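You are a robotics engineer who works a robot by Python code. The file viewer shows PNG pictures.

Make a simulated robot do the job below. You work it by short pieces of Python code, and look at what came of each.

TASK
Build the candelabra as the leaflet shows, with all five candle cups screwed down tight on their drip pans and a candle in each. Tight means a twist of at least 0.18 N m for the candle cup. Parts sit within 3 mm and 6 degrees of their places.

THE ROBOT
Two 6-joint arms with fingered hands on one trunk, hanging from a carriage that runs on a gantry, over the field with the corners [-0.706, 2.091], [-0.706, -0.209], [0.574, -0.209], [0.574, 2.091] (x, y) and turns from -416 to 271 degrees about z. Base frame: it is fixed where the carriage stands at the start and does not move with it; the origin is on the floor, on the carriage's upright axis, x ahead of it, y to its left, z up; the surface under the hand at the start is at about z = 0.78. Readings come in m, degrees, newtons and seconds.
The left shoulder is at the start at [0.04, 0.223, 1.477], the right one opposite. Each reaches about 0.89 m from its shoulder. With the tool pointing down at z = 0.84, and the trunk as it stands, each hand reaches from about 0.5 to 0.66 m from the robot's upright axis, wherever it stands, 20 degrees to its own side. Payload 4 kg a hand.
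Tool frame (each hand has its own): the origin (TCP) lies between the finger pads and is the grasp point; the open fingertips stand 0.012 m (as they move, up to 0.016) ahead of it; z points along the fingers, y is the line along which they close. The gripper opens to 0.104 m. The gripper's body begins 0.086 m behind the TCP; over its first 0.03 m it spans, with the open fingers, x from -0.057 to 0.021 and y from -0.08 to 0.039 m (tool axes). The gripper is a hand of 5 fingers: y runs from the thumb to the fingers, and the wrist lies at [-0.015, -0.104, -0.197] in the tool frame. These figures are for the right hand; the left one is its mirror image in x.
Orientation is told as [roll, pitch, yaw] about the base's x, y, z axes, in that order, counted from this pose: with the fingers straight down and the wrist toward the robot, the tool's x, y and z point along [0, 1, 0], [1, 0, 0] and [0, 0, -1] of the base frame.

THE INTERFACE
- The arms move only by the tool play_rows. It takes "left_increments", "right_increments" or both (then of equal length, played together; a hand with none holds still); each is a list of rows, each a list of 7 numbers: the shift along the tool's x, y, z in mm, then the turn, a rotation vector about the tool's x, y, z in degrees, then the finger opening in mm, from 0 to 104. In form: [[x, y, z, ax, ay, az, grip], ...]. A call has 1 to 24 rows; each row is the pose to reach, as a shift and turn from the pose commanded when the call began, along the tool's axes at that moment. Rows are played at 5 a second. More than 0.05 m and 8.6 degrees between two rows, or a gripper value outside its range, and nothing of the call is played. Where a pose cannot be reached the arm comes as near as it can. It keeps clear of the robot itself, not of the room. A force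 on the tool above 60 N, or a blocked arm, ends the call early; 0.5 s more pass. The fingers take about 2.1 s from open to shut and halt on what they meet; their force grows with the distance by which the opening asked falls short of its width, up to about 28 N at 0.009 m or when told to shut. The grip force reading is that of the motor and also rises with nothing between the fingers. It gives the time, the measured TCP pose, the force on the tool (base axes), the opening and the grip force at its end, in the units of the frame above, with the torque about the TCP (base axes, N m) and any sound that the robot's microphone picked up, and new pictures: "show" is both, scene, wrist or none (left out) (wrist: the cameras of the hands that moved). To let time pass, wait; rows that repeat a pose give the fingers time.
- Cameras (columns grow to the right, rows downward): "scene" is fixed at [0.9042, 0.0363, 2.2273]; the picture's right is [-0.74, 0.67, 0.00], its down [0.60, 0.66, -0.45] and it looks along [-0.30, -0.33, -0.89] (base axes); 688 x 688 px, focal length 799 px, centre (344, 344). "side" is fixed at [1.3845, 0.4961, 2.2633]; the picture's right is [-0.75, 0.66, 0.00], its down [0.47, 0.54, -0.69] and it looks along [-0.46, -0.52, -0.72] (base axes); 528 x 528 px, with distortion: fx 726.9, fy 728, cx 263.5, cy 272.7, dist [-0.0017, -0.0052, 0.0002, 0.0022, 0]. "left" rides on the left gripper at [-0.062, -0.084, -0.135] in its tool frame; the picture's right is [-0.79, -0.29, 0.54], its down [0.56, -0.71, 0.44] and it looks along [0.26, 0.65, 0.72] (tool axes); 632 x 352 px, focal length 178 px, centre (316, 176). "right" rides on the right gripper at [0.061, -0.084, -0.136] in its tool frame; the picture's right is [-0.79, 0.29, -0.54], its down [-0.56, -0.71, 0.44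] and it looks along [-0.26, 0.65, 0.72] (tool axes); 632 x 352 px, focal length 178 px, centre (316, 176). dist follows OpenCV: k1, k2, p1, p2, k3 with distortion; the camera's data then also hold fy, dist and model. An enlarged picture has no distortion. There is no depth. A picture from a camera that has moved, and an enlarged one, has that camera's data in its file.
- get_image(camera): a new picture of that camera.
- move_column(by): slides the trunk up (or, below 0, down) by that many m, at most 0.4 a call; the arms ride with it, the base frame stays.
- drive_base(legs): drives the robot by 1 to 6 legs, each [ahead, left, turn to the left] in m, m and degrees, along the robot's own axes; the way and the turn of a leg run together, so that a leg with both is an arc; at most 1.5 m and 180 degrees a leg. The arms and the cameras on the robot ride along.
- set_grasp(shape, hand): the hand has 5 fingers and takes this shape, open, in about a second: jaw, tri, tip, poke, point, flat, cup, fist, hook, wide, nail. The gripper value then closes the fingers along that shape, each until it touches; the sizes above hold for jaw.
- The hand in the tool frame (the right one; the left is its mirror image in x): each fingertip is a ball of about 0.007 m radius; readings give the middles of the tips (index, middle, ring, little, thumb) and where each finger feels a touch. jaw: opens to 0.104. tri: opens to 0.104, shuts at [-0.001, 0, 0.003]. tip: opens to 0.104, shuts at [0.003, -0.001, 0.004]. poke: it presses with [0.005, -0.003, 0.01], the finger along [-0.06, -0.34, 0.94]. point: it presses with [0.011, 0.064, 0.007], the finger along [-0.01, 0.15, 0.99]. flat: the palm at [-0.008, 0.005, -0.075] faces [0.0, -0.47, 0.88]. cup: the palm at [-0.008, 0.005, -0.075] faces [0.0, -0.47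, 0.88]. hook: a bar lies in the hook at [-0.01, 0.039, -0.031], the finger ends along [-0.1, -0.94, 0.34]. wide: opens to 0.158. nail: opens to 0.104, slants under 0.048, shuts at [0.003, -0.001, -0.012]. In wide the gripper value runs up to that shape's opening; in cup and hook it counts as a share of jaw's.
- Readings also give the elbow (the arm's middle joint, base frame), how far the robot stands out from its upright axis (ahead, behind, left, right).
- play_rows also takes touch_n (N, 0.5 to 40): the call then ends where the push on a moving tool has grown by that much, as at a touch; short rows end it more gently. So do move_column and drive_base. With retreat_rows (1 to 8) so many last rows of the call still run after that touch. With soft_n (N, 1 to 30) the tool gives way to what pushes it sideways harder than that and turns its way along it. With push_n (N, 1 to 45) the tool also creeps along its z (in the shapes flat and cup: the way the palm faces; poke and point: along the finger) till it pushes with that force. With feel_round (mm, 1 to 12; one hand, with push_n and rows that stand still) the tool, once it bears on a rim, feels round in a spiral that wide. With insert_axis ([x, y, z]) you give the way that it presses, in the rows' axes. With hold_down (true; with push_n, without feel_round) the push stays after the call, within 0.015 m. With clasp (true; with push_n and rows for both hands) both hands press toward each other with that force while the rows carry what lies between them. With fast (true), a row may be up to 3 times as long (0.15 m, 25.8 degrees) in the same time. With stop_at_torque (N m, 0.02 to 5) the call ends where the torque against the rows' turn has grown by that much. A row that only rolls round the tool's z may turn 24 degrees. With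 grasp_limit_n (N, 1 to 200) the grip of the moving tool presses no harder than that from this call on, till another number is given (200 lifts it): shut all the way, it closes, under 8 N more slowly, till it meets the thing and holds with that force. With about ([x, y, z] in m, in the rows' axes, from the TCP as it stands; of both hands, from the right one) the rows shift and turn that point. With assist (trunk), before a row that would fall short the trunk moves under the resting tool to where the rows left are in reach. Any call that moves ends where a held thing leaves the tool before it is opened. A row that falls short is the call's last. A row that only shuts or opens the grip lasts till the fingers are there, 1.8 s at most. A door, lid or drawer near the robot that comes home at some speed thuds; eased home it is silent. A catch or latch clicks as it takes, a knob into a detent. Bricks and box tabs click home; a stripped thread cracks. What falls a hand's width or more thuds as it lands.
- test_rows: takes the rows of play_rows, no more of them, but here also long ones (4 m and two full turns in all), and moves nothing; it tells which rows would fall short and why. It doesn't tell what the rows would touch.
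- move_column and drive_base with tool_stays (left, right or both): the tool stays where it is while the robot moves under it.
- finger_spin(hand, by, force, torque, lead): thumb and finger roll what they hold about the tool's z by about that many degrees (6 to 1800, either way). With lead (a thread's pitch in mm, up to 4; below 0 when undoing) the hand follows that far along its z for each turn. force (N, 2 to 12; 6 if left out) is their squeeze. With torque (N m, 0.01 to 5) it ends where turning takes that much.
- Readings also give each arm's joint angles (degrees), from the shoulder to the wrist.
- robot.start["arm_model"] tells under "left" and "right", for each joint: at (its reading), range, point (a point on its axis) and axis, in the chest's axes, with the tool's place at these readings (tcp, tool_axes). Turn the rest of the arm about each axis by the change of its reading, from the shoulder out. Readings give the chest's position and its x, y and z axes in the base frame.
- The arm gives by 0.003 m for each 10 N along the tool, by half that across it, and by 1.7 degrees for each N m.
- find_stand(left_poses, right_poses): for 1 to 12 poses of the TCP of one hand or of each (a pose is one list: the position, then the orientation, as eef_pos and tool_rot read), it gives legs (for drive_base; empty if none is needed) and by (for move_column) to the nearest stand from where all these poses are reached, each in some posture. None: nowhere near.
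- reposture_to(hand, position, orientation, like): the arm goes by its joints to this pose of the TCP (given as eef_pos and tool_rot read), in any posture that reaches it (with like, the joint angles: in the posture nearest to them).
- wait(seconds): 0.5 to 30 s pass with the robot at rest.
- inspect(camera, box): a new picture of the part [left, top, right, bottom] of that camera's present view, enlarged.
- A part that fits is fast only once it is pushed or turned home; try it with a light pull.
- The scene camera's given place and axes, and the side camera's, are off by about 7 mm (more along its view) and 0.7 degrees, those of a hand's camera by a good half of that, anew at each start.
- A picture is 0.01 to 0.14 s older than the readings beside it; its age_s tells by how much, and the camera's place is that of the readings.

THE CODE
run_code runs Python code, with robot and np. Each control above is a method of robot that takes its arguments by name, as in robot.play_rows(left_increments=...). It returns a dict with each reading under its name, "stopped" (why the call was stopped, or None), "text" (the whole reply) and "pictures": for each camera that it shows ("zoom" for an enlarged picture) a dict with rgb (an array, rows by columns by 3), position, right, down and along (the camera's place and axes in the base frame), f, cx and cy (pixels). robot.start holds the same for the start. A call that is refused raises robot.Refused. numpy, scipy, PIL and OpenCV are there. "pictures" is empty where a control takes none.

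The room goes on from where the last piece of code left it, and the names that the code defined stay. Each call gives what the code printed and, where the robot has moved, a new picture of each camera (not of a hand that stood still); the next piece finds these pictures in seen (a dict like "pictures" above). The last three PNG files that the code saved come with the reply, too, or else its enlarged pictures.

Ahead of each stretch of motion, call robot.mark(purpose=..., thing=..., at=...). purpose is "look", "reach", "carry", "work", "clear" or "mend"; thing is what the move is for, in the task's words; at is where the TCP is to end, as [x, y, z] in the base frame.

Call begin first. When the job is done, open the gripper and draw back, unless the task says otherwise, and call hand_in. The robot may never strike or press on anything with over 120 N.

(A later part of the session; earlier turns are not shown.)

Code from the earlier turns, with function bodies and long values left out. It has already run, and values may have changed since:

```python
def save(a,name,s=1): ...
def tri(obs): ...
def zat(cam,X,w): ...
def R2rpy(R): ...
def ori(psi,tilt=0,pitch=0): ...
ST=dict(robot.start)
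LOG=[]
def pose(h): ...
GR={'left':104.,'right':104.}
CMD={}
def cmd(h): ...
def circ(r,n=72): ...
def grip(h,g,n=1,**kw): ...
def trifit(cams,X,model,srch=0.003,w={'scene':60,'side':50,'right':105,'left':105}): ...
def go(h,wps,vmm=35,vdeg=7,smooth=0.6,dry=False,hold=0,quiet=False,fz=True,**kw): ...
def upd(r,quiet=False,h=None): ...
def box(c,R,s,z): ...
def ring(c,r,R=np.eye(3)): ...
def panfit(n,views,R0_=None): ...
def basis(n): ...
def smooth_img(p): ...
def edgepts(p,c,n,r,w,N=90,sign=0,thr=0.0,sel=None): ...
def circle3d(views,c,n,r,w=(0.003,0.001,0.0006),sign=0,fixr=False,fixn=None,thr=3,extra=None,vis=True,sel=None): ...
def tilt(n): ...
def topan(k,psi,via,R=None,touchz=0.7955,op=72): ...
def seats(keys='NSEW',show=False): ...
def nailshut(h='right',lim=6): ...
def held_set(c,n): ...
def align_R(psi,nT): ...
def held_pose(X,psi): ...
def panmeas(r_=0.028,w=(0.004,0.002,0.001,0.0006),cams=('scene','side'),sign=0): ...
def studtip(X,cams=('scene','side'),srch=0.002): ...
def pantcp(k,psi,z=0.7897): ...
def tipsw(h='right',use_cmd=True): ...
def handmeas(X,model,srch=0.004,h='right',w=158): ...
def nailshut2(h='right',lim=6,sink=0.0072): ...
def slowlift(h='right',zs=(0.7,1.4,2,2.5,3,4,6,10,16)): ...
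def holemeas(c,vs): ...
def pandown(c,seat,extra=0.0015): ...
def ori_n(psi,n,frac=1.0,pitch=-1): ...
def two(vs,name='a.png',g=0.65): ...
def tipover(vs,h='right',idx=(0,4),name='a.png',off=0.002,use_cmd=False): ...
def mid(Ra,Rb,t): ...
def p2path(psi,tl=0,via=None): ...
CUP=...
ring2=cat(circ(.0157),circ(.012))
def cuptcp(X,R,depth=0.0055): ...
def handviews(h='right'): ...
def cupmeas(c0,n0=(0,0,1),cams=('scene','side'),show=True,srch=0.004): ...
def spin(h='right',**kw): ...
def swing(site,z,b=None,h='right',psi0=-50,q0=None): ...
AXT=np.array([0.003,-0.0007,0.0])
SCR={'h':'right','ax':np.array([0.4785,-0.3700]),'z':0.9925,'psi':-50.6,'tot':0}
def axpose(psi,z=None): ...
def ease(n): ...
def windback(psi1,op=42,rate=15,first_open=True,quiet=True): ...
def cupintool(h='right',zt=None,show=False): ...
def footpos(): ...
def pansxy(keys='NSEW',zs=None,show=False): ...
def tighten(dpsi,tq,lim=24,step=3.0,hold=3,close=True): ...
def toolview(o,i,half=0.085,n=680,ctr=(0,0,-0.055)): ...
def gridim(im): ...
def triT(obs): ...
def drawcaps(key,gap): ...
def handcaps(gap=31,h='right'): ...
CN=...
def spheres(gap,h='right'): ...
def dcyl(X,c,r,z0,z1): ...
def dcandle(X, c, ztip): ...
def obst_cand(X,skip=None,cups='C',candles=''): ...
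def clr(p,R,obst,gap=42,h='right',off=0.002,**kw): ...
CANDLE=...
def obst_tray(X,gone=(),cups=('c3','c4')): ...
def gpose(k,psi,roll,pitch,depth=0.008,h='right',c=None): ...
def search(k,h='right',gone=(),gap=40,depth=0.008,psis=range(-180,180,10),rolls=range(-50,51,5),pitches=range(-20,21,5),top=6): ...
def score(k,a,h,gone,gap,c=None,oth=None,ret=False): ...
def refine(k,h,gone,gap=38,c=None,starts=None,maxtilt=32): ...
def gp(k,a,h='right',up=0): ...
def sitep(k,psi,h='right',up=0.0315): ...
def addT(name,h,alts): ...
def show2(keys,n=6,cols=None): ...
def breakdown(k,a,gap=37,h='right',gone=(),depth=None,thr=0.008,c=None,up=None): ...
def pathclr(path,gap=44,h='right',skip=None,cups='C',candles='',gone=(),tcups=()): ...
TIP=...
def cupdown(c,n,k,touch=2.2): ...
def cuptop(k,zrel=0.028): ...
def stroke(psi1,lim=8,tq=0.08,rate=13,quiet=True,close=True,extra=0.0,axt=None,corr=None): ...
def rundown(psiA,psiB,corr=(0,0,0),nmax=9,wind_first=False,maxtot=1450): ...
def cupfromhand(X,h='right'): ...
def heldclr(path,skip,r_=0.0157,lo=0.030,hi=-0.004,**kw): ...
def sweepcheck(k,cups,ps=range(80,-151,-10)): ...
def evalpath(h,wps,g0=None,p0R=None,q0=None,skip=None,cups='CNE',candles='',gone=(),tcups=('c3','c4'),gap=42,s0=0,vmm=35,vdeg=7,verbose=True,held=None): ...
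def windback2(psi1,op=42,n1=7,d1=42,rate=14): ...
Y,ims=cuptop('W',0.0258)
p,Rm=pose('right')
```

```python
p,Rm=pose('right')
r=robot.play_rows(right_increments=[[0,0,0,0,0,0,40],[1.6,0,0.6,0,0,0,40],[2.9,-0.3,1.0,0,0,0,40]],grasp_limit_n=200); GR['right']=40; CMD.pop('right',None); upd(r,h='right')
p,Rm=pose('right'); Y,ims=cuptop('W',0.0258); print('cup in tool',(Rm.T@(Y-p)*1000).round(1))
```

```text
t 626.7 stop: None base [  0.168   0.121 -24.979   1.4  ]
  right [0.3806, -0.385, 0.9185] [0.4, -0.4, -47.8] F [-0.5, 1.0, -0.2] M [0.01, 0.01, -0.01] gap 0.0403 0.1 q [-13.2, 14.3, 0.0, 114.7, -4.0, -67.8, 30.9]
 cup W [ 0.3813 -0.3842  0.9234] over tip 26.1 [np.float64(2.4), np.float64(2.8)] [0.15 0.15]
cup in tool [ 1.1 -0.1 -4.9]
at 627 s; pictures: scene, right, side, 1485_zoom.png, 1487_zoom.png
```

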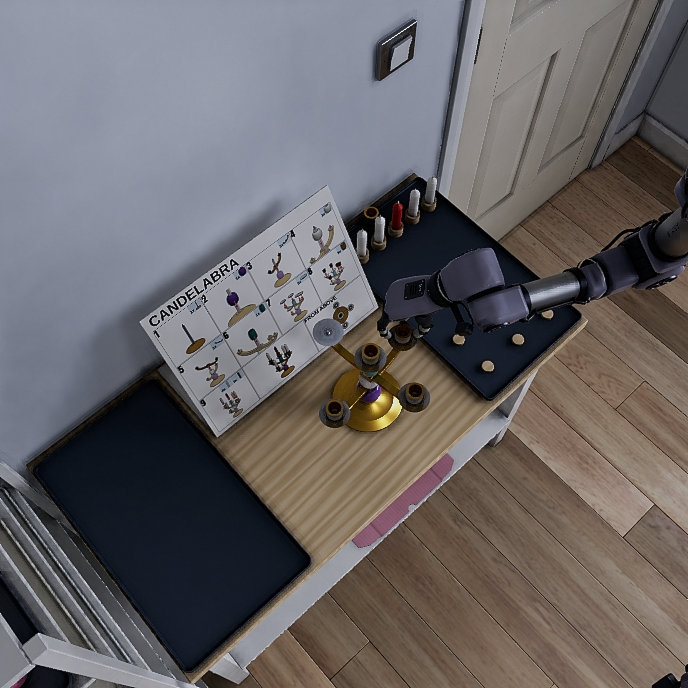

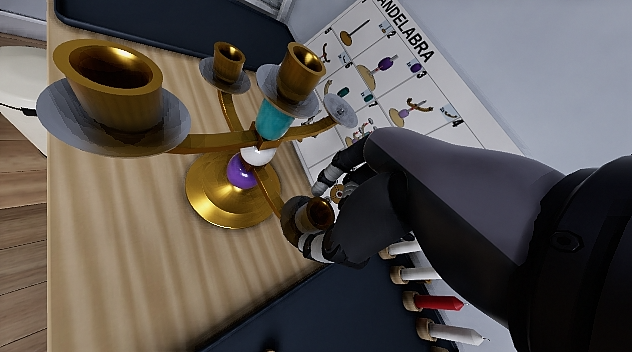

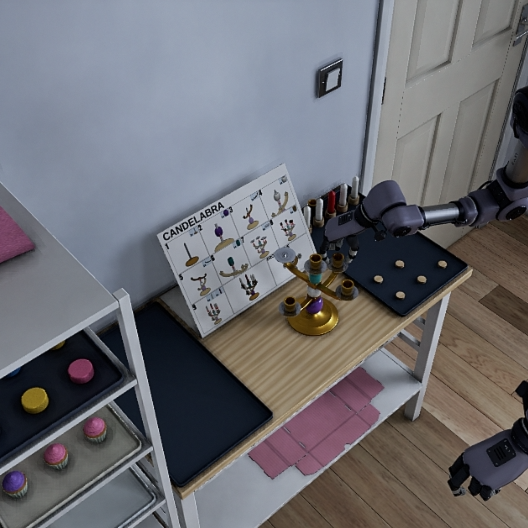

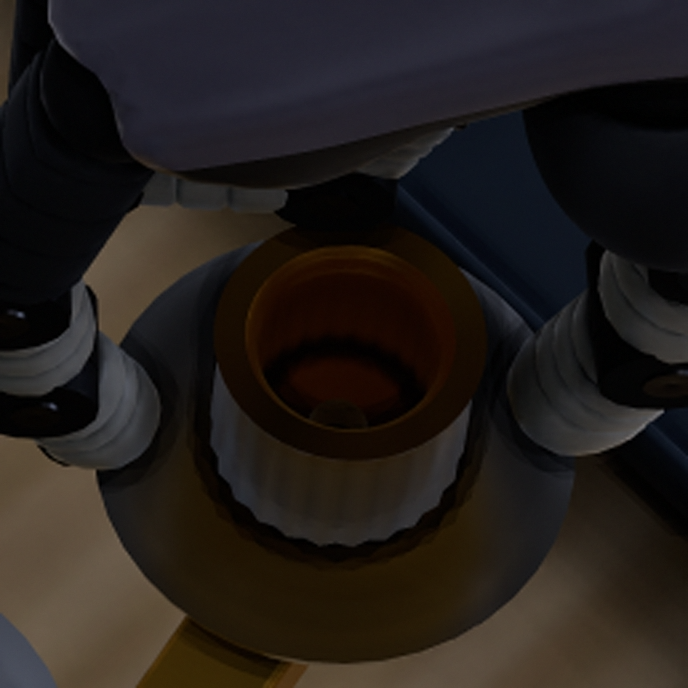

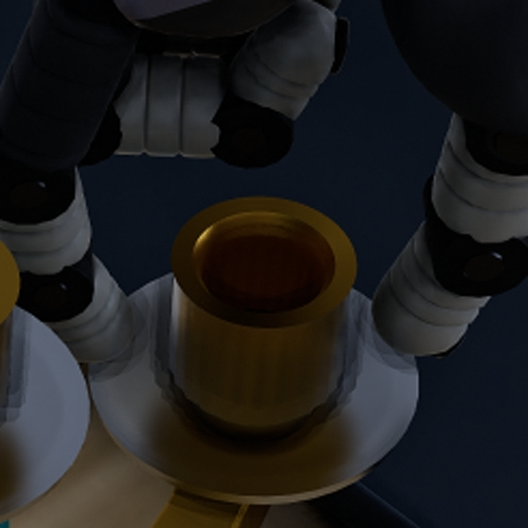

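```python
r=tighten(42,0.21,step=3.5,hold=2); print(r['right_fingertips'],r.get('right_touch'))
Y,ims=cuptop('W',0.0258); save(np.hstack(ims),'b.png')
```

```text
t 630.1 stop: stopped in row 8 (right hand): the torque grew by the amount asked; the commanded pose is now the measured one base [  0.168   0.121 -24.986   1.4  ]
  right [0.3832, -0.3826, 0.9178] [1.0, -0.1, -68.0] F [1.3, 1.3, 0.0] M [0.02, -0.03, 0.18] gap 0.0196 24.2 q [-9.3, 6.0, 0.0, 110.9, -19.7, -74.5, 46.4]
  extra {'right_touch': [[0.0042, 0.0117, 0.0027], None, None, None, [-0.0025, -0.0145, 0.0021]]}
  turned 20.2 total 1205 ['stopped in row 8 (right hand): the torque grew by the amount asked; the commanded pose is now the measured one']
[[0.0068, 0.0153, 0.0042], [-0.0099, -0.0028, -0.0581], [-0.0269, -0.0052, -0.0666], [-0.0435, -0.0068, -0.0708], [-0.0032, -0.0188, 0.0019]] [[0.0042, 0.0117, 0.0027], None, None, None, [-0.0025, -0.0145, 0.0021]]
 cup W [ 0.3813 -0.3843  0.9233] over tip 26.0 [np.float64(2.4), np.float64(2.6)] [0.16 0.16]
at 630 s; pictures: scene, right, side, b.png
```

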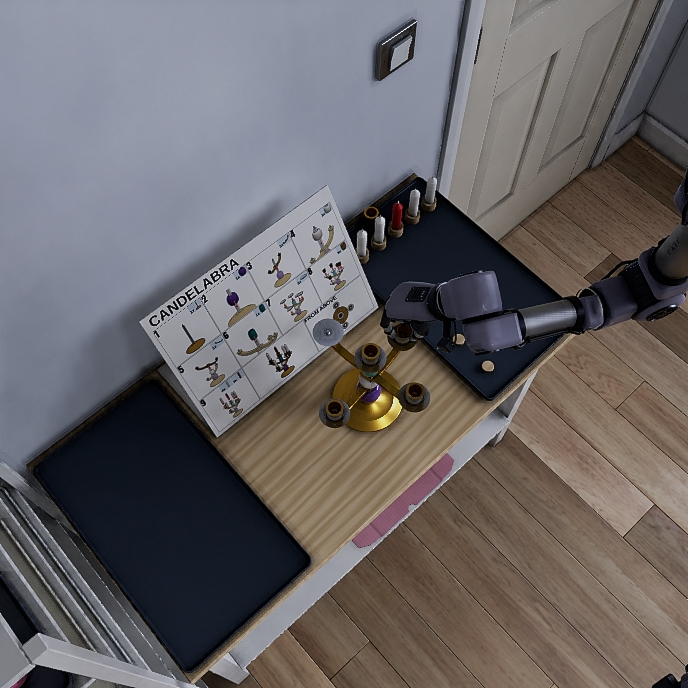

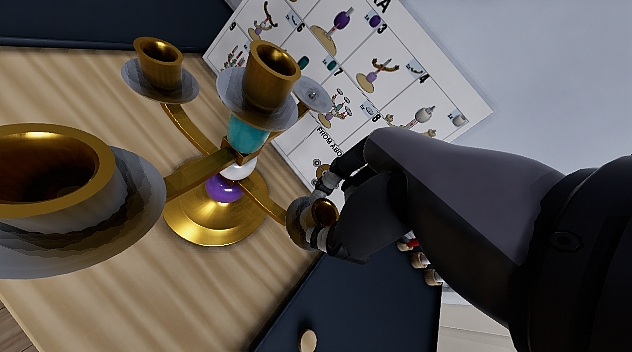

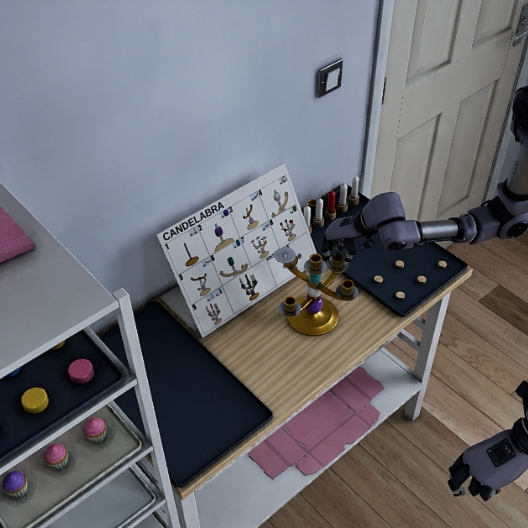

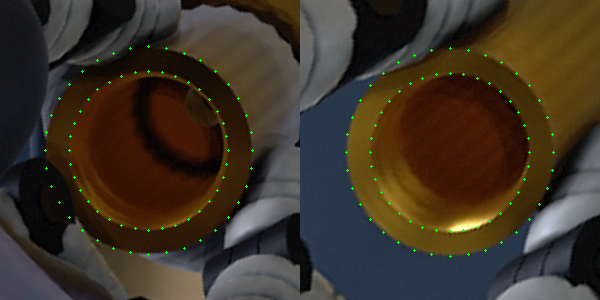

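```python
r=tighten(9,0.12,step=1.5,hold=3,close=False); print(r['text'][:900])
```

```text
t 632.5 stop: None base [  0.168   0.122 -24.968   1.399]
  right [0.3879, -0.3823, 0.9177] [1.3, 0.0, -77.0] F [11.51, 2.63, -0.04] M [0.03, -0.02, 0.02] gap 0.0181 24.8 q [-7.1, 3.2, 0.0, 108.5, -25.6, -77.8, 53.6]
  extra {'right_touch': [[0.0038, 0.0101, 0.0033], None, None, None, [0.0017, -0.0095, 0.002]]}
  turned 9.0 total 1214 ['left_mean force: [-0.02, 0.34, -0.2]', 'right_mean force: [11.51, 2.63, -0.04]']
time_s: 632.5
left_eef_pos: [0.7117, 0.2671, 1.0786]
left_tool_rot: [0.1, 0.1, -24.9]
left_force: [0.2, 0.4, -0.1]
left_mean force: [-0.02, 0.34, -0.2]
left_moment: [0.03, -0.01, 0.01]
left_finger_gap: 0.0435
left_grasp_force: 0.0
left_shape: tri
left_fingertips: [[-0.0079, 0.0291, 0.004], [0.0099, 0.0297, 0.0037], [0.0258, -0.0069, -0.0565], [0.0411, -0.0094, -0.062], [0.0003, -0.0294, 0.0039]]
left_joint angles: [-4.4, 38.8, 0.0, 133.5, 28.1, -85.7, 25.6]
left_elbow: [0.3966, 0.4981, 1.1295]
right_eef_pos: [0.3879, -0.3823, 0.9177]
right_tool_rot: [1.3, 0.0, -77.0]
right_force: [12.6, 2.9, 0.0]
right_mean force: [11.51, 2.63, -0.04]
right_moment: [0.03, -0.02, 0.02]
right_finger_gap: 0.0181
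right_grasp_force: 24.8
right_shape: tip
right_fingertips: [[0.007, 0.0112, 0.0033], [-0.0099, -0.0028, -0.0581], [-0.0269, -0.0052, -0.0666], [-0.0435, -0.0068, -0.0708], [0.0042, -0.0145, 0.0021]]
at 633 s; pictures: scene, right, side
```

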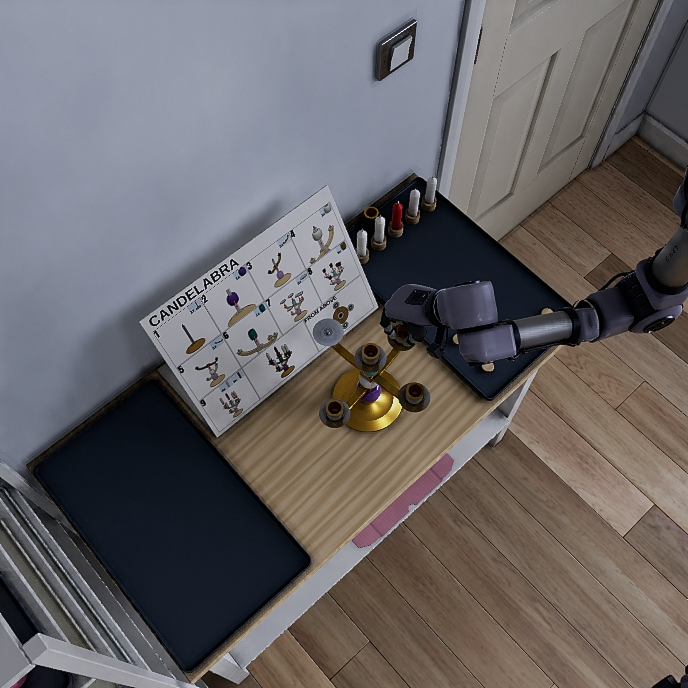

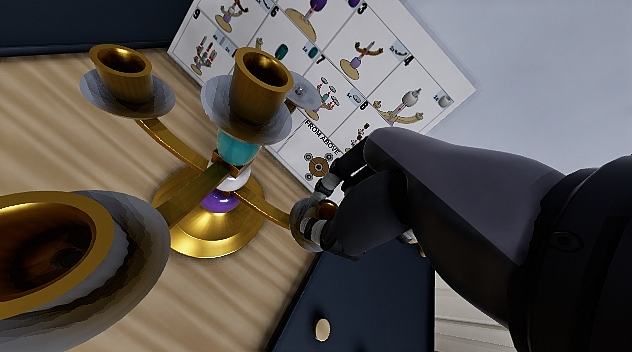

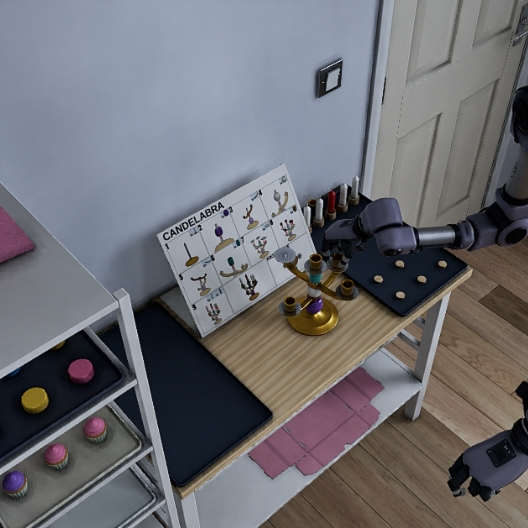

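```python
robot.mark(purpose='mend',thing='candle cup',at=axpose(-45)[0].tolist())
r=grip('right',42,grasp_limit_n=200); CMD.pop('right',None)
SCR.update(ax=np.array([0.3813,-0.3843]),z=0.9195)
p1,R1=axpose(-45)
r=go('right',[(p1,R1,42)],vdeg=7,smooth=0.4); SCR['psi']=-45
p,Rm=pose('right'); Y,ims=cuptop('W',0.0258); print('cup in tool',(Rm.T@(Y-p)*1000).round(1)); a1,a2,vis,v=cupfromhand(Y)
for k in 'CNE': cuptop(k,0.0258)
print(footpos())
two([zat('scene',Y,50),zat('side',Y,40)]); save(255*(zat('right',Y,105)['rgb']/255.)**0.6,'c.png')
```

```text
t 634.6 stop: None base [  0.167   0.122 -24.979   1.4  ]
  right [0.3843, -0.3817, 0.9187] [1.3, 0.0, -77.0] F [3.44, 1.11, -0.61] M [0.02, 0.02, 0.01] gap 0.0438 0.1 q [-7.2, 3.2, 0.0, 108.5, -25.5, -77.8, 53.7]
  tips [[0.0082, 0.0269, 0.0038], [-0.0102, -0.0044, -0.0479], [-0.0252, -0.0066, -0.0562], [-0.0415, -0.0095, -0.0624], [0.0007, -0.0291, 0.002]]
t 636.3 stop: None base [  0.167   0.122 -24.979   1.4  ]
  right [0.3782, -0.3876, 0.9197] [-0.5, 0.4, -44.9] F [-0.1, 0.1, 0.1] M [0.03, -0.02, 0.02] gap 0.0433 0.1 q [-13.3, 16.0, 0.0, 114.9, -1.5, -68.1, 28.3]
  cmd [ 0.3789 -0.3873  0.9196]
 cup W [ 0.3812 -0.3842  0.9235] over tip 26.2 [np.float64(2.5), np.float64(2.8)] [0.14 0.14]
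cup in tool [ 4.5 -0.3 -3.8]
 cup in tool: hand cam [ 3.2 -0.5 -3.8] score 3.3 3d [ 2.6  0.4 -2.5] | by command [ 3.7 -0.6 -3.9]
Traceback (most recent call last):
  File "code203", line 7, in <module>
    for k in 'CNE': cuptop(k,0.0258)
                    ~~~~~~^^^^^^^^^^
  File "code161", line 7, in cuptop
    X=TIP[k]+[0,0,zrel]; o=[]; sc=[]; ims=[]
      ~~~^^^
KeyError: 'C'
at 636 s; pictures: scene, right, side, 1500_zoom.png, 1502_zoom.png, 1504_zoom.png
```

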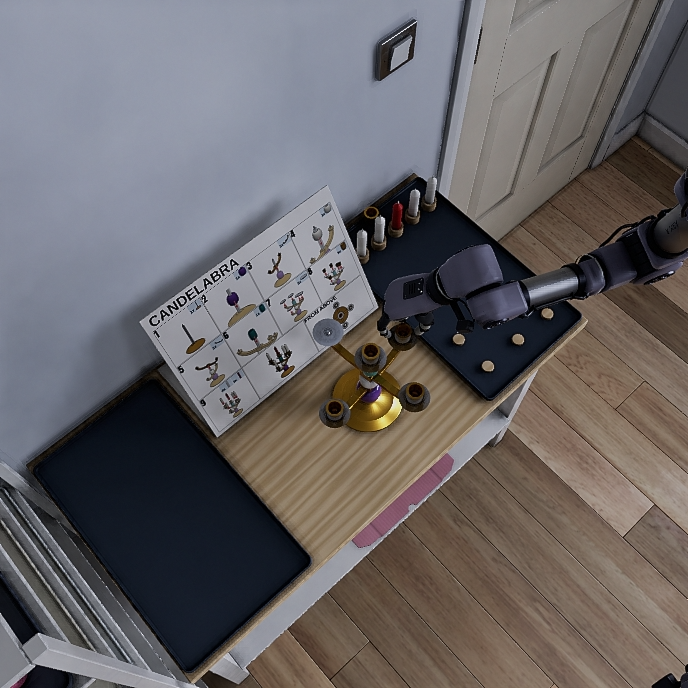

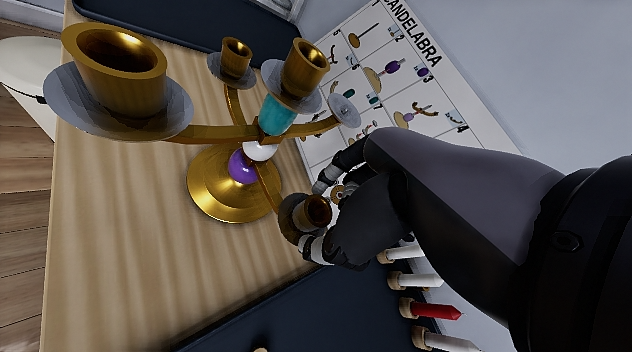

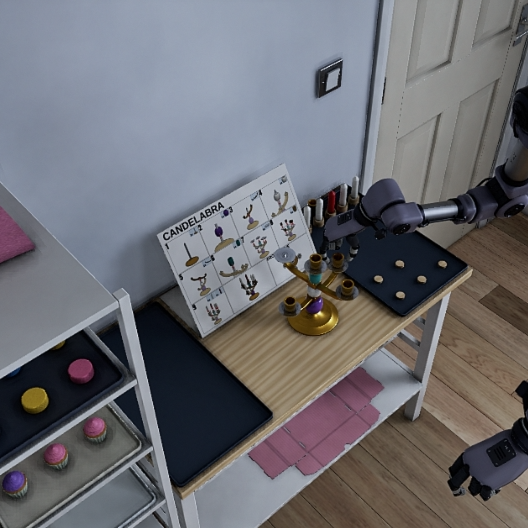

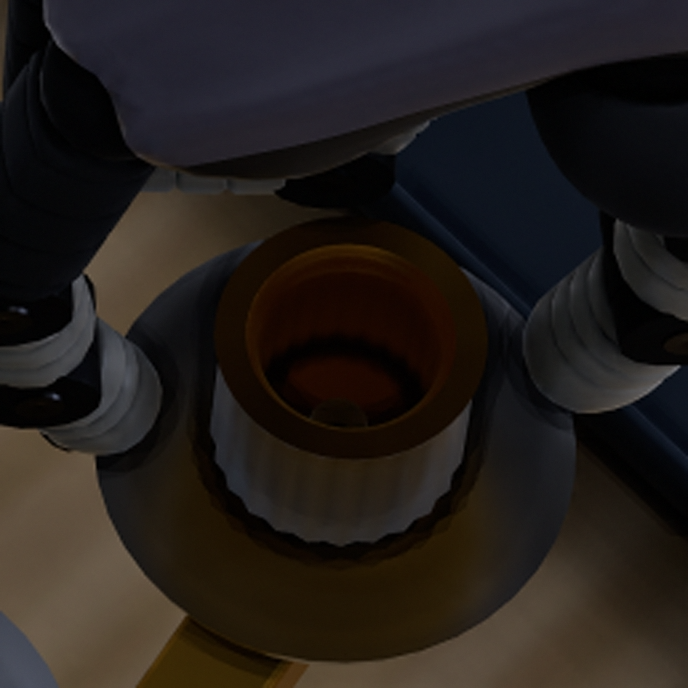

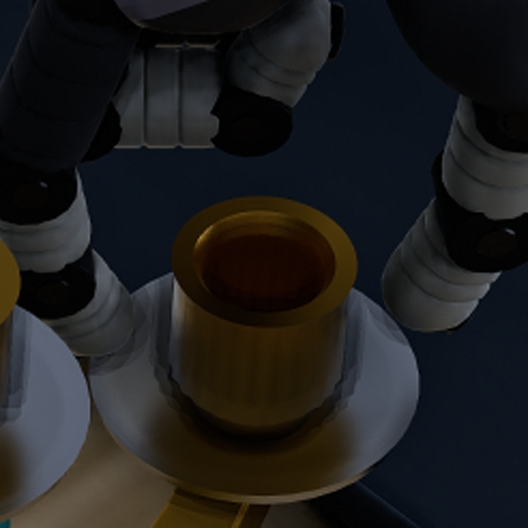

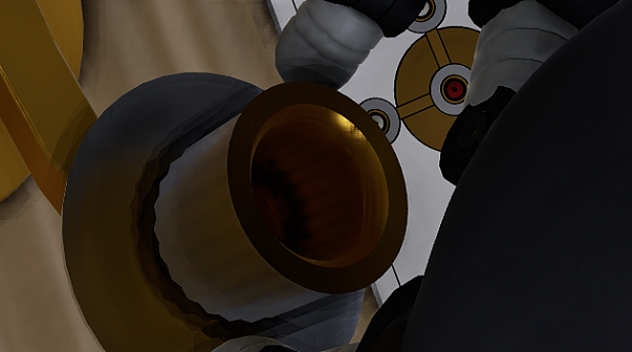

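```python
TIP['C']=np.array([0.4785,-0.3701,0.9954-0.0258])
robot.mark(purpose='work',thing='candle cup',at=p1.tolist())
r=tighten(33,0.23,step=3.0,hold=2); print(r['right_fingertips'],r.get('right_touch'))
Y,ims=cuptop('W',0.0258); save(np.hstack(ims),'b.png')
```

```text
t 641.7 stop: stopped in row 12 (right hand): the torque grew by the amount asked; the commanded pose is now the measured one base [  0.167   0.122 -24.974   1.4  ]
  right [0.3728, -0.3888, 0.9191] [-0.8, -0.1, -74.6] F [-3.7, -3.0, 0.0] M [-0.07, -0.04, 0.22] gap 0.0185 23.9 q [-8.3, 5.2, 0.0, 109.6, -23.9, -78.2, 51.2]
  extra {'right_touch': [[0.0061, 0.0116, 0.0036], None, None, None, [-0.0004, -0.0151, 0.0026]]}
  turned 29.6 total 1244 ['stopped in row 12 (right hand): the torque grew by the amount asked; the commanded pose is now the measured one']
[[0.0062, 0.0152, 0.004], [-0.0099, -0.0012, -0.0591], [-0.0266, -0.0033, -0.0662], [-0.0433, -0.0071, -0.0714], [-0.0039, -0.0196, 0.0013]] [[0.0061, 0.0116, 0.0036], None, None, None, [-0.0004, -0.0151, 0.0026]]
 cup W [ 0.3811 -0.3829  0.9233] over tip 26.0 [np.float64(2.7), np.float64(2.6)] [0.13 0.13]
at 642 s; pictures: scene, right, side, b.png
```

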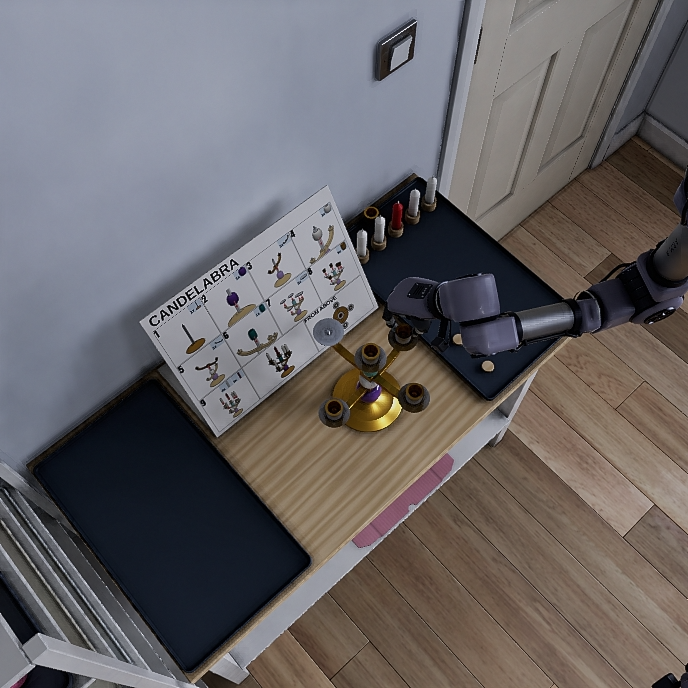

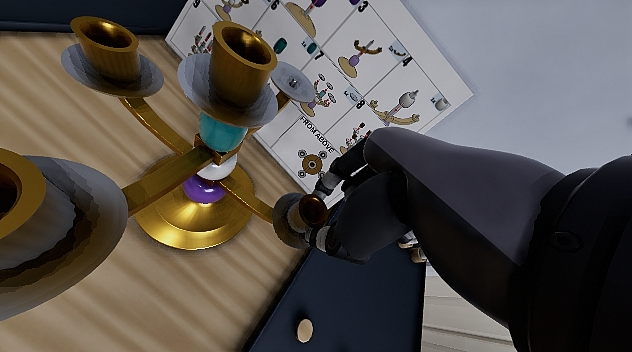

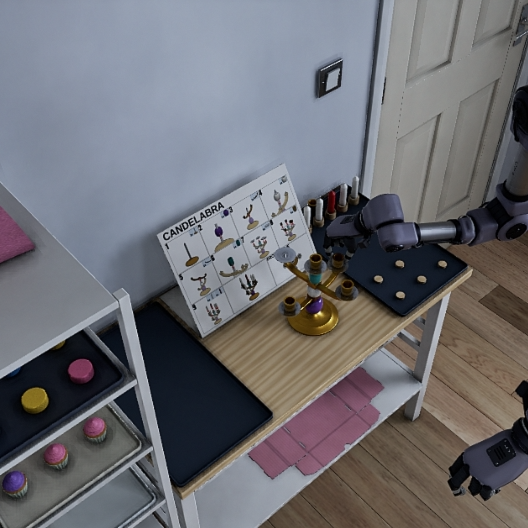

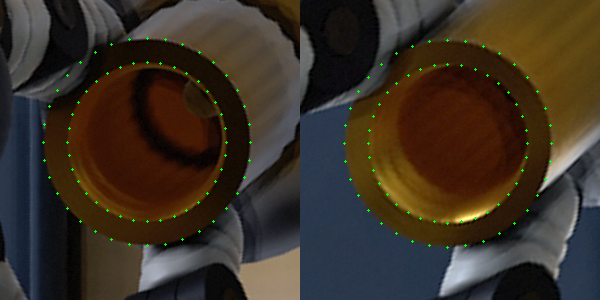

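```python
r=robot.wait(seconds=0.5); upd(r,h='right'); print(r['right_moment'])
for k in 'CNE': cuptop(k,0.0258)
print(footpos())
for l in LOG[-60:]:
    if abs(l['right_moment'][2])>0.12: print(l['time_s'],l['right_moment'],l['right_force'],l['right_finger_gap'],l['right_fingertips'][0],l['right_fingertips'][4],l['right_tool_rot'],l['right_eef_pos'])
for l in LOG[:-60]:
    if abs(l['right_moment'][2])>0.15 and l.get('right_shape')=='tip': print(l['time_s'],l['right_moment'],l['right_force'],l['right_finger_gap'],l['right_fingertips'][0],l['right_fingertips'][4],l['right_tool_rot'],l['right_eef_pos'])
```

```text
t 642.2 stop: None base [  0.167   0.122 -24.979   1.4  ]
  right [0.3726, -0.3887, 0.9191] [-0.9, 0.0, -74.6] F [-4.06, -2.73, 0.75] M [-0.03, 0.0, 0.29] gap 0.0185 23.8 q [-8.3, 5.3, 0.0, 109.6, -23.9, -78.2, 51.2]
  extra {'right_touch': [[0.0058, 0.0108, 0.0041], None, None, None, [0.0006, -0.0148, 0.0019]]}
[-0.03, 0.0, 0.29]
 cup C [ 0.4785 -0.37    0.9954] over tip 25.8 [np.float64(3.3), np.float64(3.8)] [0.13 0.13]
 cup N [ 0.4663 -0.2724  0.9717] over tip 26.1 [np.float64(2.8), np.float64(3.0)] [0.18 0.18]
 cup E [ 0.5756 -0.3568  0.9236] over tip 26.1 [np.float64(3.3), np.float64(3.3)] [0.14 0.14]
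 foot shift [-0.32 -0.06  0.  ] 3.5
{'position': array([0.9042, 0.0363, 2.2273]), 'right': array([-0.7426,  0.6697,  0.    ]), 'down': array([ 0.5991,  0.6644, -0.4469]), 'along': array([-0.2993, -0.3319, -0.8946]), 'f': 5000.0, 'cx': 193.9, 'cy': 6.3, 'age_s': 0.114, 'rgb': array([[[119, 120, 127],
        [120, 120, 128],
        [119, 119, 128],
        ...,
        [ 29,  21,  15],
        [ 27,  21,  14],
        [ 26,  20,  12]],

       [[118, 119, 127],
        [118, 119, 126],
        [118, 119, 127],
        ...,
        [ 30,  23,  16],
        [ 30,  24,  17],
        [ 28,  22,  14]],

       [[119, 120, 128],
        [118, 119, 127],
        [118, 120, 127],
        ...,
        [ 30,  23,  16],
        [ 31,  24,  16],
        [ 29,  21,  14]],

       ...,

       [[ 91,  76,  57],
        [ 93,  77,  58],
        [ 93,  78,  58],
        ...,
        [112,  97,  79],
        [113,  97,  79],
        [112,  95,  78]],

       [[ 91,  75,  57],
        [ 94,  77,  58],
        [ 94,  78,  58],
        ...,
        [112,  95,  78],
        [113,  96,  78],
        [113,  96,  78]],

       [[ 93,  75,  57],
        [ 93,  75,  56],
        [ 93,  76,  57],
        ...,
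        [111,  94,  76],
        [111,  94,  75],
        [111,  93,  76]]], shape=(688, 688, 3), dtype=uint8), 'cam': 'scene', '_R': array([[-0.7426,  0.5991, -0.2993],
       [ 0.6697,  0.6644, -0.3319],
       [ 0.    , -0.4469, -0.8946]])}
453.9 [-0.07, -0.03, 0.3] [-0.3, 0.4, 0.1] 0.0184 [0.007, 0.0153, 0.0043] [-0.0023, -0.0212, 0.002] [0.8, -0.1, -114.7] [0.4617, -0.2735, 0.9682]
537.4 [0.0, -0.04, 0.29] [0.7, 1.3, 0.4] 0.0203 [0.0067, 0.0171, 0.0037] [-0.0049, -0.0186, 0.0024] [1.0, 0.4, -52.3] [0.573, -0.3572, 0.9196]
630.1 [0.02, -0.03, 0.18] [1.3, 1.3, 0.0] 0.0196 [0.0068, 0.0153, 0.0042] [-0.0032, -0.0188, 0.0019] [1.0, -0.1, -68.0] [0.3832, -0.3826, 0.9178]
641.7 [-0.07, -0.04, 0.22] [-3.7, -3.0, 0.0] 0.0185 [0.0062, 0.0152, 0.004] [-0.0039, -0.0196, 0.0013] [-0.8, -0.1, -74.6] [0.3728, -0.3888, 0.9191]
642.2 [-0.03, 0.0, 0.29] [-4.1, -2.8, 0.4] 0.0185 [0.0062, 0.0152, 0.004] [-0.0024, -0.0194, 0.0019] [-0.9, 0.0, -74.6] [0.3726, -0.3887, 0.9191]
373.8 [-0.03, -0.02, 0.21] [1.9, -2.9, 0.0] 0.0199 [0.0067, 0.0163, 0.0037] [-0.0015, -0.0191, 0.0031] [0.7, -0.1, -145.4] [0.4754, -0.3677, 0.99]
375.9 [-0.08, 0.05, 0.24] [-0.8, -1.0, 0.7] 0.02 [0.0067, 0.0163, 0.0037] [-0.0019, -0.0198, 0.0018] [0.4, 0.1, -160.4] [0.475, -0.369, 0.9907]
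377.0 [-0.02, 0.04, 0.31] [-2.6, -0.9, -0.8] 0.02 [0.0067, 0.0163, 0.0037] [-0.0007, -0.0199, 0.0023] [0.5, -0.1, -168.5] [0.4753, -0.3686, 0.9908]
at 642 s; pictures: scene, side, 1522_zoom.png, 1524_zoom.png, 1526_zoom.png
```

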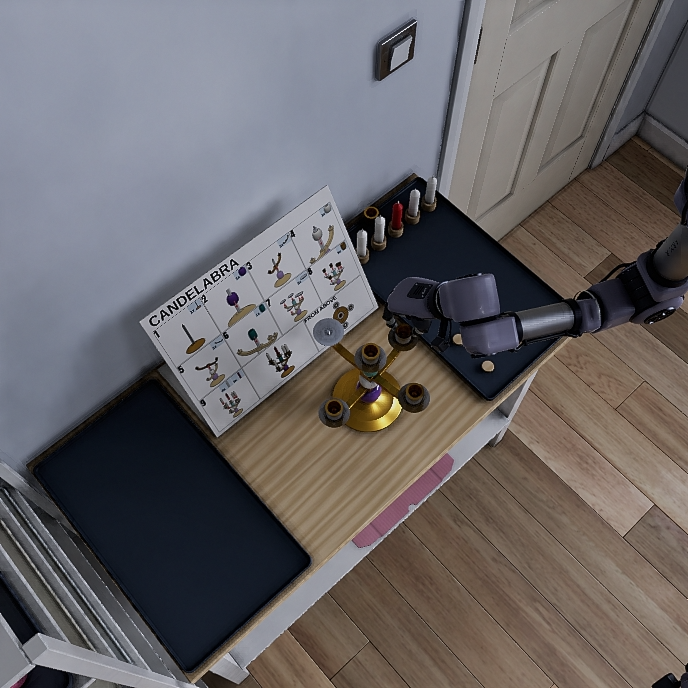

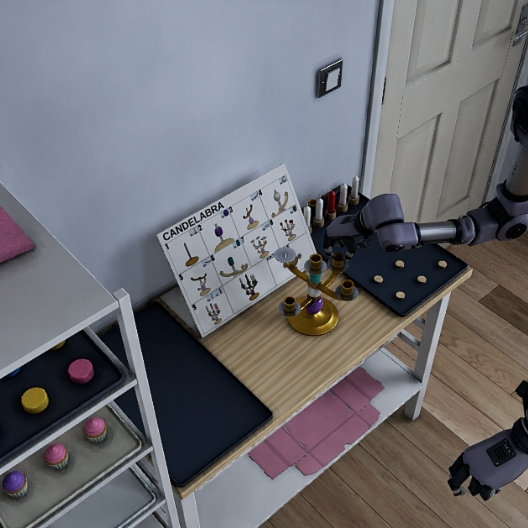

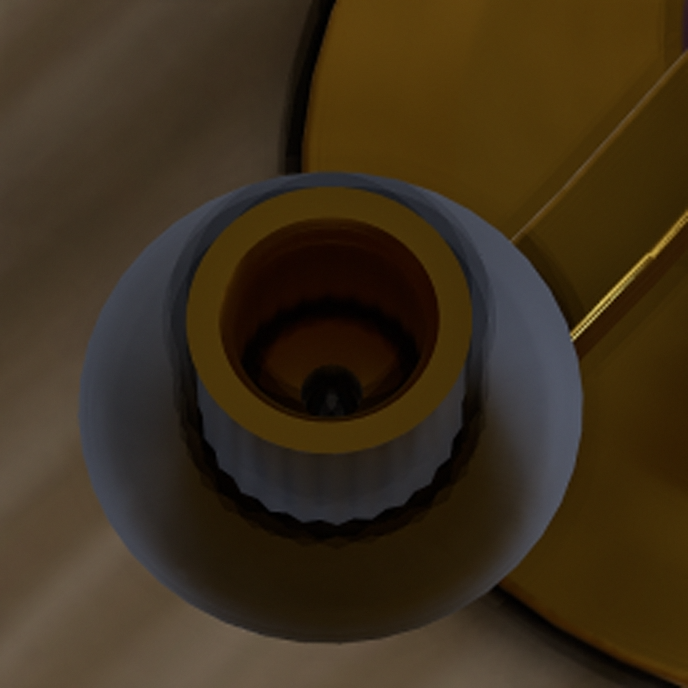

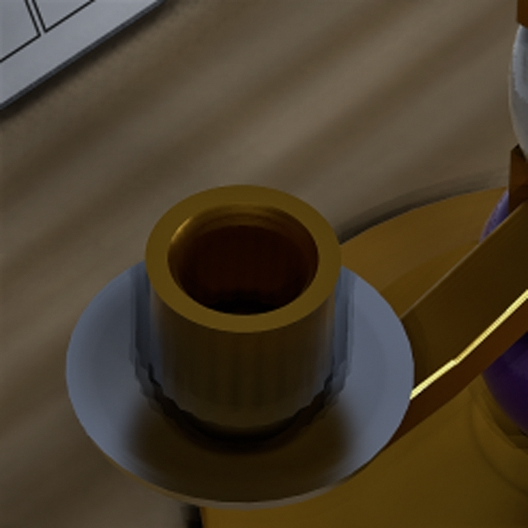

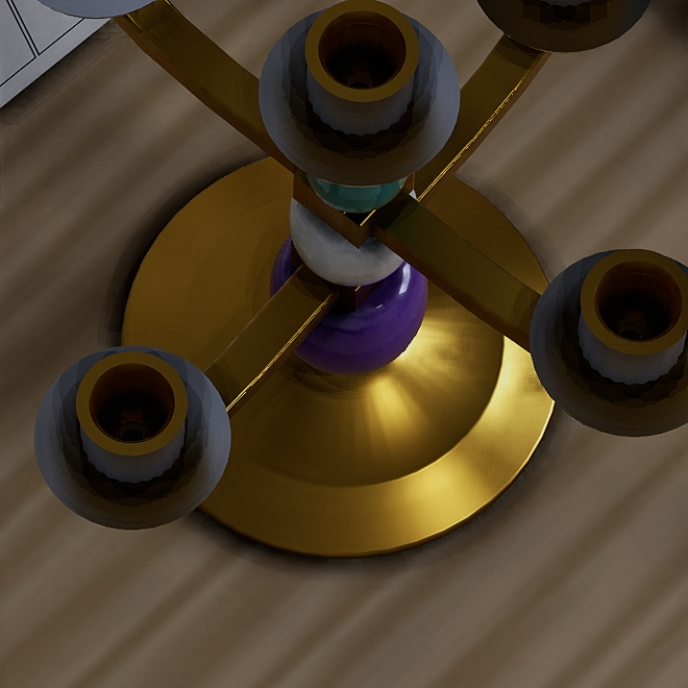

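```python
CUP['c3']=np.array([0.1905,-0.6697,0.814])
print('direct',refine('c3','right',(),37,maxtilt=40))
print('red gone',refine('c3','right',('red',),40,starts=[(-163,10,6)]))
for psi in range(-170,21,15):
    R=ori(psi); p=np.array([*CANDLE['red'],0.865])-R@AXT
    b=clr(p,R,obst_tray,34,'right',gone=('red',),cups=('c3',))
    Pts,Rs,Id=spheres(24,'right'); X=p-[0,0,0.002]+Pts@R.T; v=dcandle(X,CANDLE['red'],0.8805)-Rs; v[Id<6]=9
    print(psi,round(b[0]*1000,1),b[1:],'own',round(v.min()*1000,1),CN[Id[np.argmin(v)]])
```

```text
direct [(np.float64(3.8), [17.0, -22.0, -5.0], 'w2', 'iProx'), (np.float64(3.0), [-152.0, 7.0, 17.0], 'red', 'lDist'), (np.float64(-1.1), [-67.0, -22.0, -3.0], 'wall', 'mProx')]
red gone [(np.float64(9.6), [-157.0, 6.0, 2.0], 'wall', 'cam')]
-170 2.2 ('w2', 'tProx') own 6.1 mMid
-155 5.3 ('w3', 'mProx') own 6.1 mMid
-140 6.4 ('w3', 'rProx') own 6.1 mMid
-125 5.5 ('w3', 'rProx') own 6.1 mMid
-110 10.8 ('w3', 'lProx') own 6.1 mMid
-95 13.2 ('w3', 'lMid') own 6.1 mMid
-80 17.0 ('w3', 'lMid') own 6.1 mMid
-65 21.5 ('w3', 'rMid') own 6.1 mMid
-50 13.8 ('w3', 'tProx') own 6.1 mMid
-35 5.9 ('w3', 'tProx') own 6.1 mMid
-20 0.1 ('w3', 'tProx') own 6.1 mMid
-5 -1.5 ('w3', 'tProx') own 6.1 mMid
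10 2.0 ('w3', 'tProx') own 6.1 mMid
at 642 s; pictures: none, as the robot has not moved
```

```python
p0,Rr=pose('right')
robot.mark(purpose='clear',thing='candle cup',at=(p0+[0,0,0.035]).tolist())
r=grip('right',42,grasp_limit_n=200); CMD.pop('right',None)
p0,Rr=cmd('right'); Rc_=ori(-75); pc_=np.array([*CANDLE['red'],0.865])-Rc_@AXT
wps=[(p0+[0,0,0.034],Rc_,42,14),(p0+[-0.035,-0.035,0.042],Rc_,42),(pc_+[0.02,0.02,0.062],Rc_,42),(pc_+[0,0,0.04],Rc_,42,15)]
o,path,qs=evalpath('right',wps,42,skip='W',gap=42,tcups=('c3',))
print([ (round(clr(p,R,obst_cand,42,'right',cups='CNEW')[0]*1000)) for p,R,g in path])
assert o['m']>5
robot.mark(purpose='reach',thing='red candle',at=pc_.tolist())
r=go('right',wps)
X=np.array([*CANDLE['red'],0.87]); v=zat('right',X,105); save(255*(v['rgb']/255.)**0.7,'c.png'); two([zat('scene',X-[0,0,0.02],90),zat('side',X-[0,0,0.02],70)])
```

```text
t 644.6 stop: None base [  0.167   0.122 -24.979   1.4  ]
  right [0.3741, -0.3871, 0.9186] [-0.9, 0.0, -74.6] F [-4.41, -1.8, 0.5] M [0.01, 0.0, 0.01] gap 0.0438 0.1 q [-8.3, 5.2, 0.0, 109.7, -24.0, -78.2, 51.1]
  tips [[0.0078, 0.0279, 0.0038], [-0.0105, -0.0035, -0.0479], [-0.0257, -0.0072, -0.0554], [-0.0422, -0.0096, -0.0623], [-0.0002, -0.0283, 0.0032]]
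{'n': 15, 'm': 18, 'step': np.float64(9.3), 'travel': 314, 'cand': (np.float64(60.5), 'panC', 'iProx'), 'tray': (np.float64(19.0), 'red', 'tDist'), 'arm': {'wall': 0.107, 'leaf': 0.16, 'cand': 0.036}}
[3, 4, 12, 22, 40, 66, 94, 123, 153, 174, 192, 206, 212, 216, 217]
t 648.0 stop: None base [  0.167   0.122 -24.979   1.4  ]
  right [0.1673, -0.6148, 0.9039] [0.1, 0.0, -75.0] F [0.1, -0.7, -0.6] M [0.02, -0.01, -0.03] gap 0.0437 0.2 q [-40.4, 65.7, 0.0, 91.1, 13.4, -36.6, 90.2]
  cmd [ 0.1673 -0.6151  0.9044]
at 648 s; pictures: scene, right, side, c.png, a.png
```

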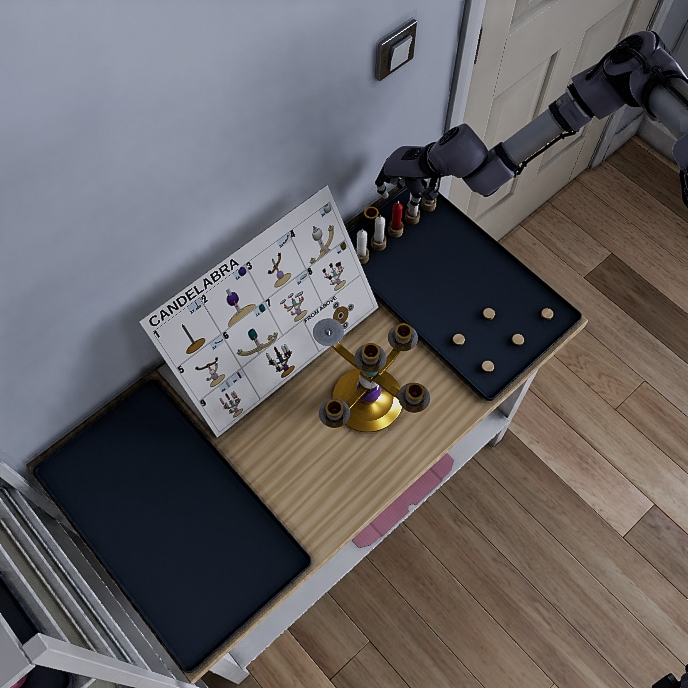

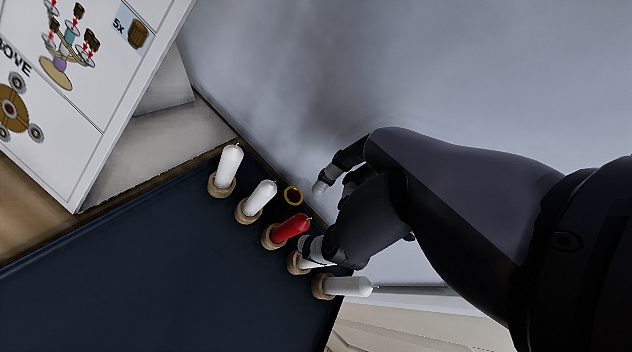

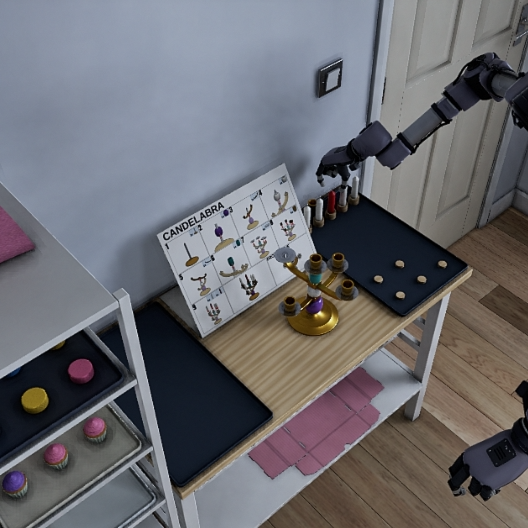

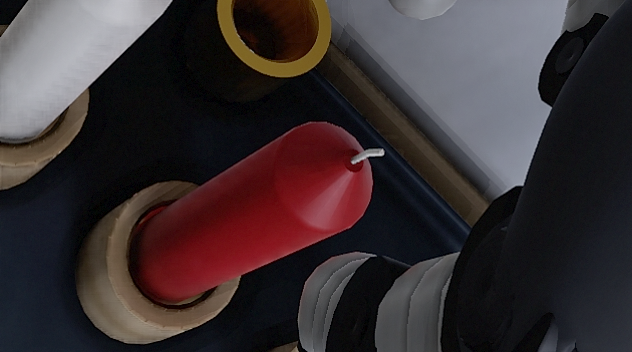

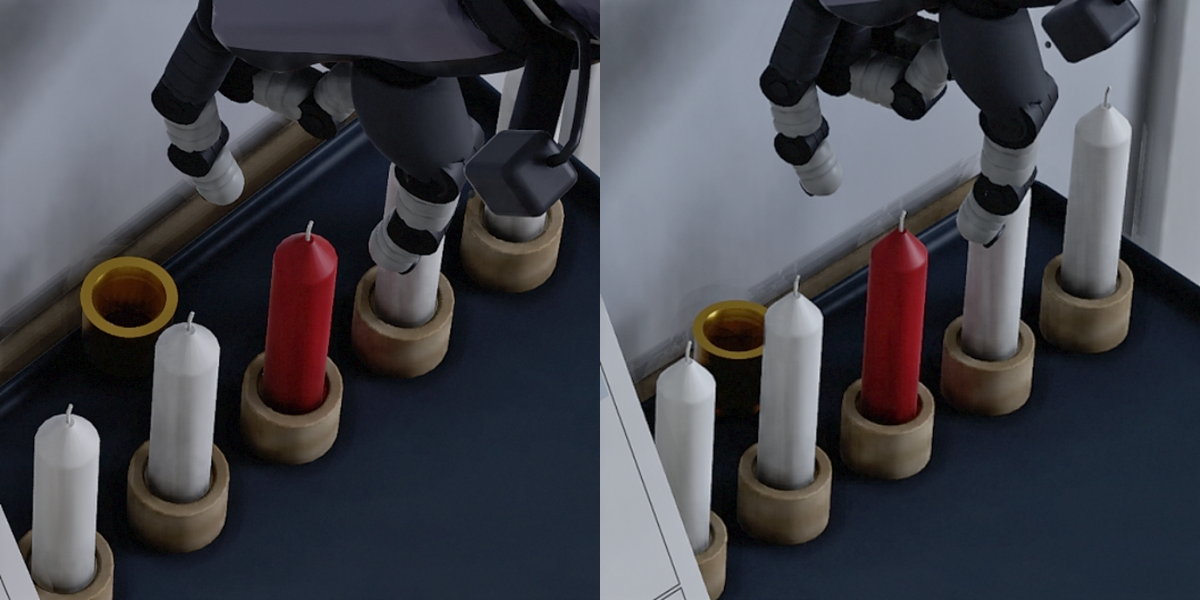

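```python
X=np.array([*CANDLE['red'],0.870])
Y,vis,v=handmeas(X,circ(0.010,48),0.004,w=105); Yh,vis2,v2=handmeas(np.array([*CANDLE['red'],0.805]),circ(0.0168,48),0.004,w=105)
Y3,vis3,v3=handmeas(np.array(CUP['c3']),ring2,0.005,w=105)
obs,ims,vs=trifit(('scene','side'),X,circ(0.010,48),0.003); print(tri(obs))
save(np.hstack([vis,vis2,vis3]+ims),'b.png')
```

```text
hand cam [ 0.1688 -0.6159  0.87  ] diff [-1.2 -1.9  0. ] score 3.2
 hand cam [ 0.1702 -0.6145  0.805 ] diff [ 0.2 -0.5  0. ] score 1.8
 hand cam [ 0.1899 -0.6703  0.814 ] diff [-0.6 -0.6  0. ] score 4.4
   scene [ 0.1696 -0.615   0.87  ] 2.79
   side [ 0.1695 -0.6158  0.87  ] 1.84
(array([ 0.1706, -0.6145,  0.8714]), array([0.0002, 0.0002]))
at 648 s; pictures: b.png
```

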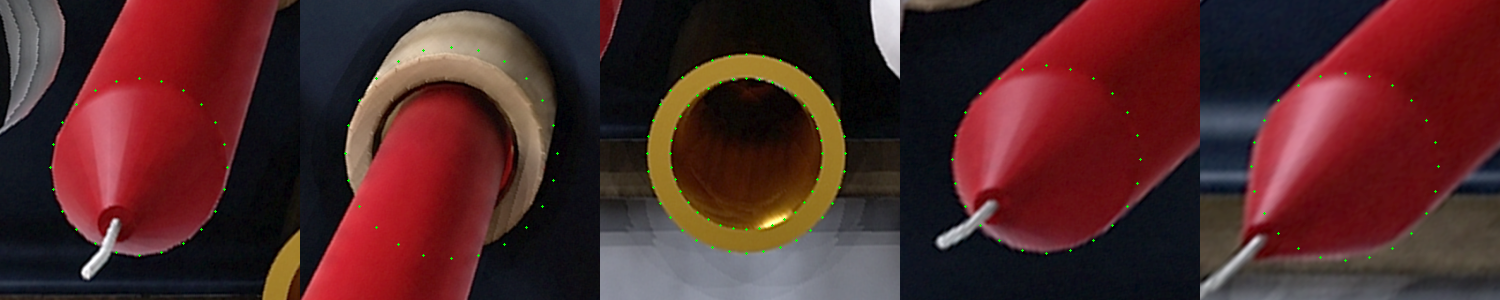

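```python
pc_=np.array([0.1694,-0.6151,0.864])-Rc_@AXT
r=go('right',[(pc_+[0,0,0.012],Rc_,42,12),(pc_,Rc_,42,6)],touch_n=3,smooth=0.4)
if not r['stopped']:
    r=grip('right',0,grasp_limit_n=8)
X=np.array([0.1694,-0.6151,0.865]); v=zat('right',X,105); save(255*(v['rgb']/255.)**0.7,'c.png'); two([zat('scene',X-[0,0,0.02],70),zat('side',X-[0,0,0.02],56)])
```

```text
t 650.1 stop: None base [  0.167   0.122 -24.979   1.4  ]
  right [0.1665, -0.6164, 0.8637] [0.1, 0.0, -75.0] F [0.0, -0.2, -1.5] M [0.01, -0.03, 0.01] gap 0.0437 0.0 q [-28.8, 53.3, 0.0, 83.6, 13.2, -37.2, 74.5]
  cmd [ 0.1666 -0.6165  0.8639]
t 652.2 stop: None base [  0.167   0.122 -24.979   1.4  ]
  right [0.1665, -0.6165, 0.8638] [0.1, 0.0, -75.0] F [-0.11, 0.26, 0.08] M [-0.01, 0.02, 0.01] gap 0.0159 7.9 q [-28.8, 53.3, 0.0, 83.6, 13.1, -37.2, 74.5]
  extra {'right_touch': [[0.0055, 0.0101, 0.0043], None, None, None, [-0.0001, -0.009, 0.0026]]}
  tips [[0.0069, 0.0142, 0.0037], [-0.0108, -0.0042, -0.0527], [-0.0264, -0.007, -0.061], [-0.0423, -0.0085, -0.0662], [-0.0012, -0.0137, 0.0037]]
at 652 s; pictures: scene, right, side, c.png, a.png
```

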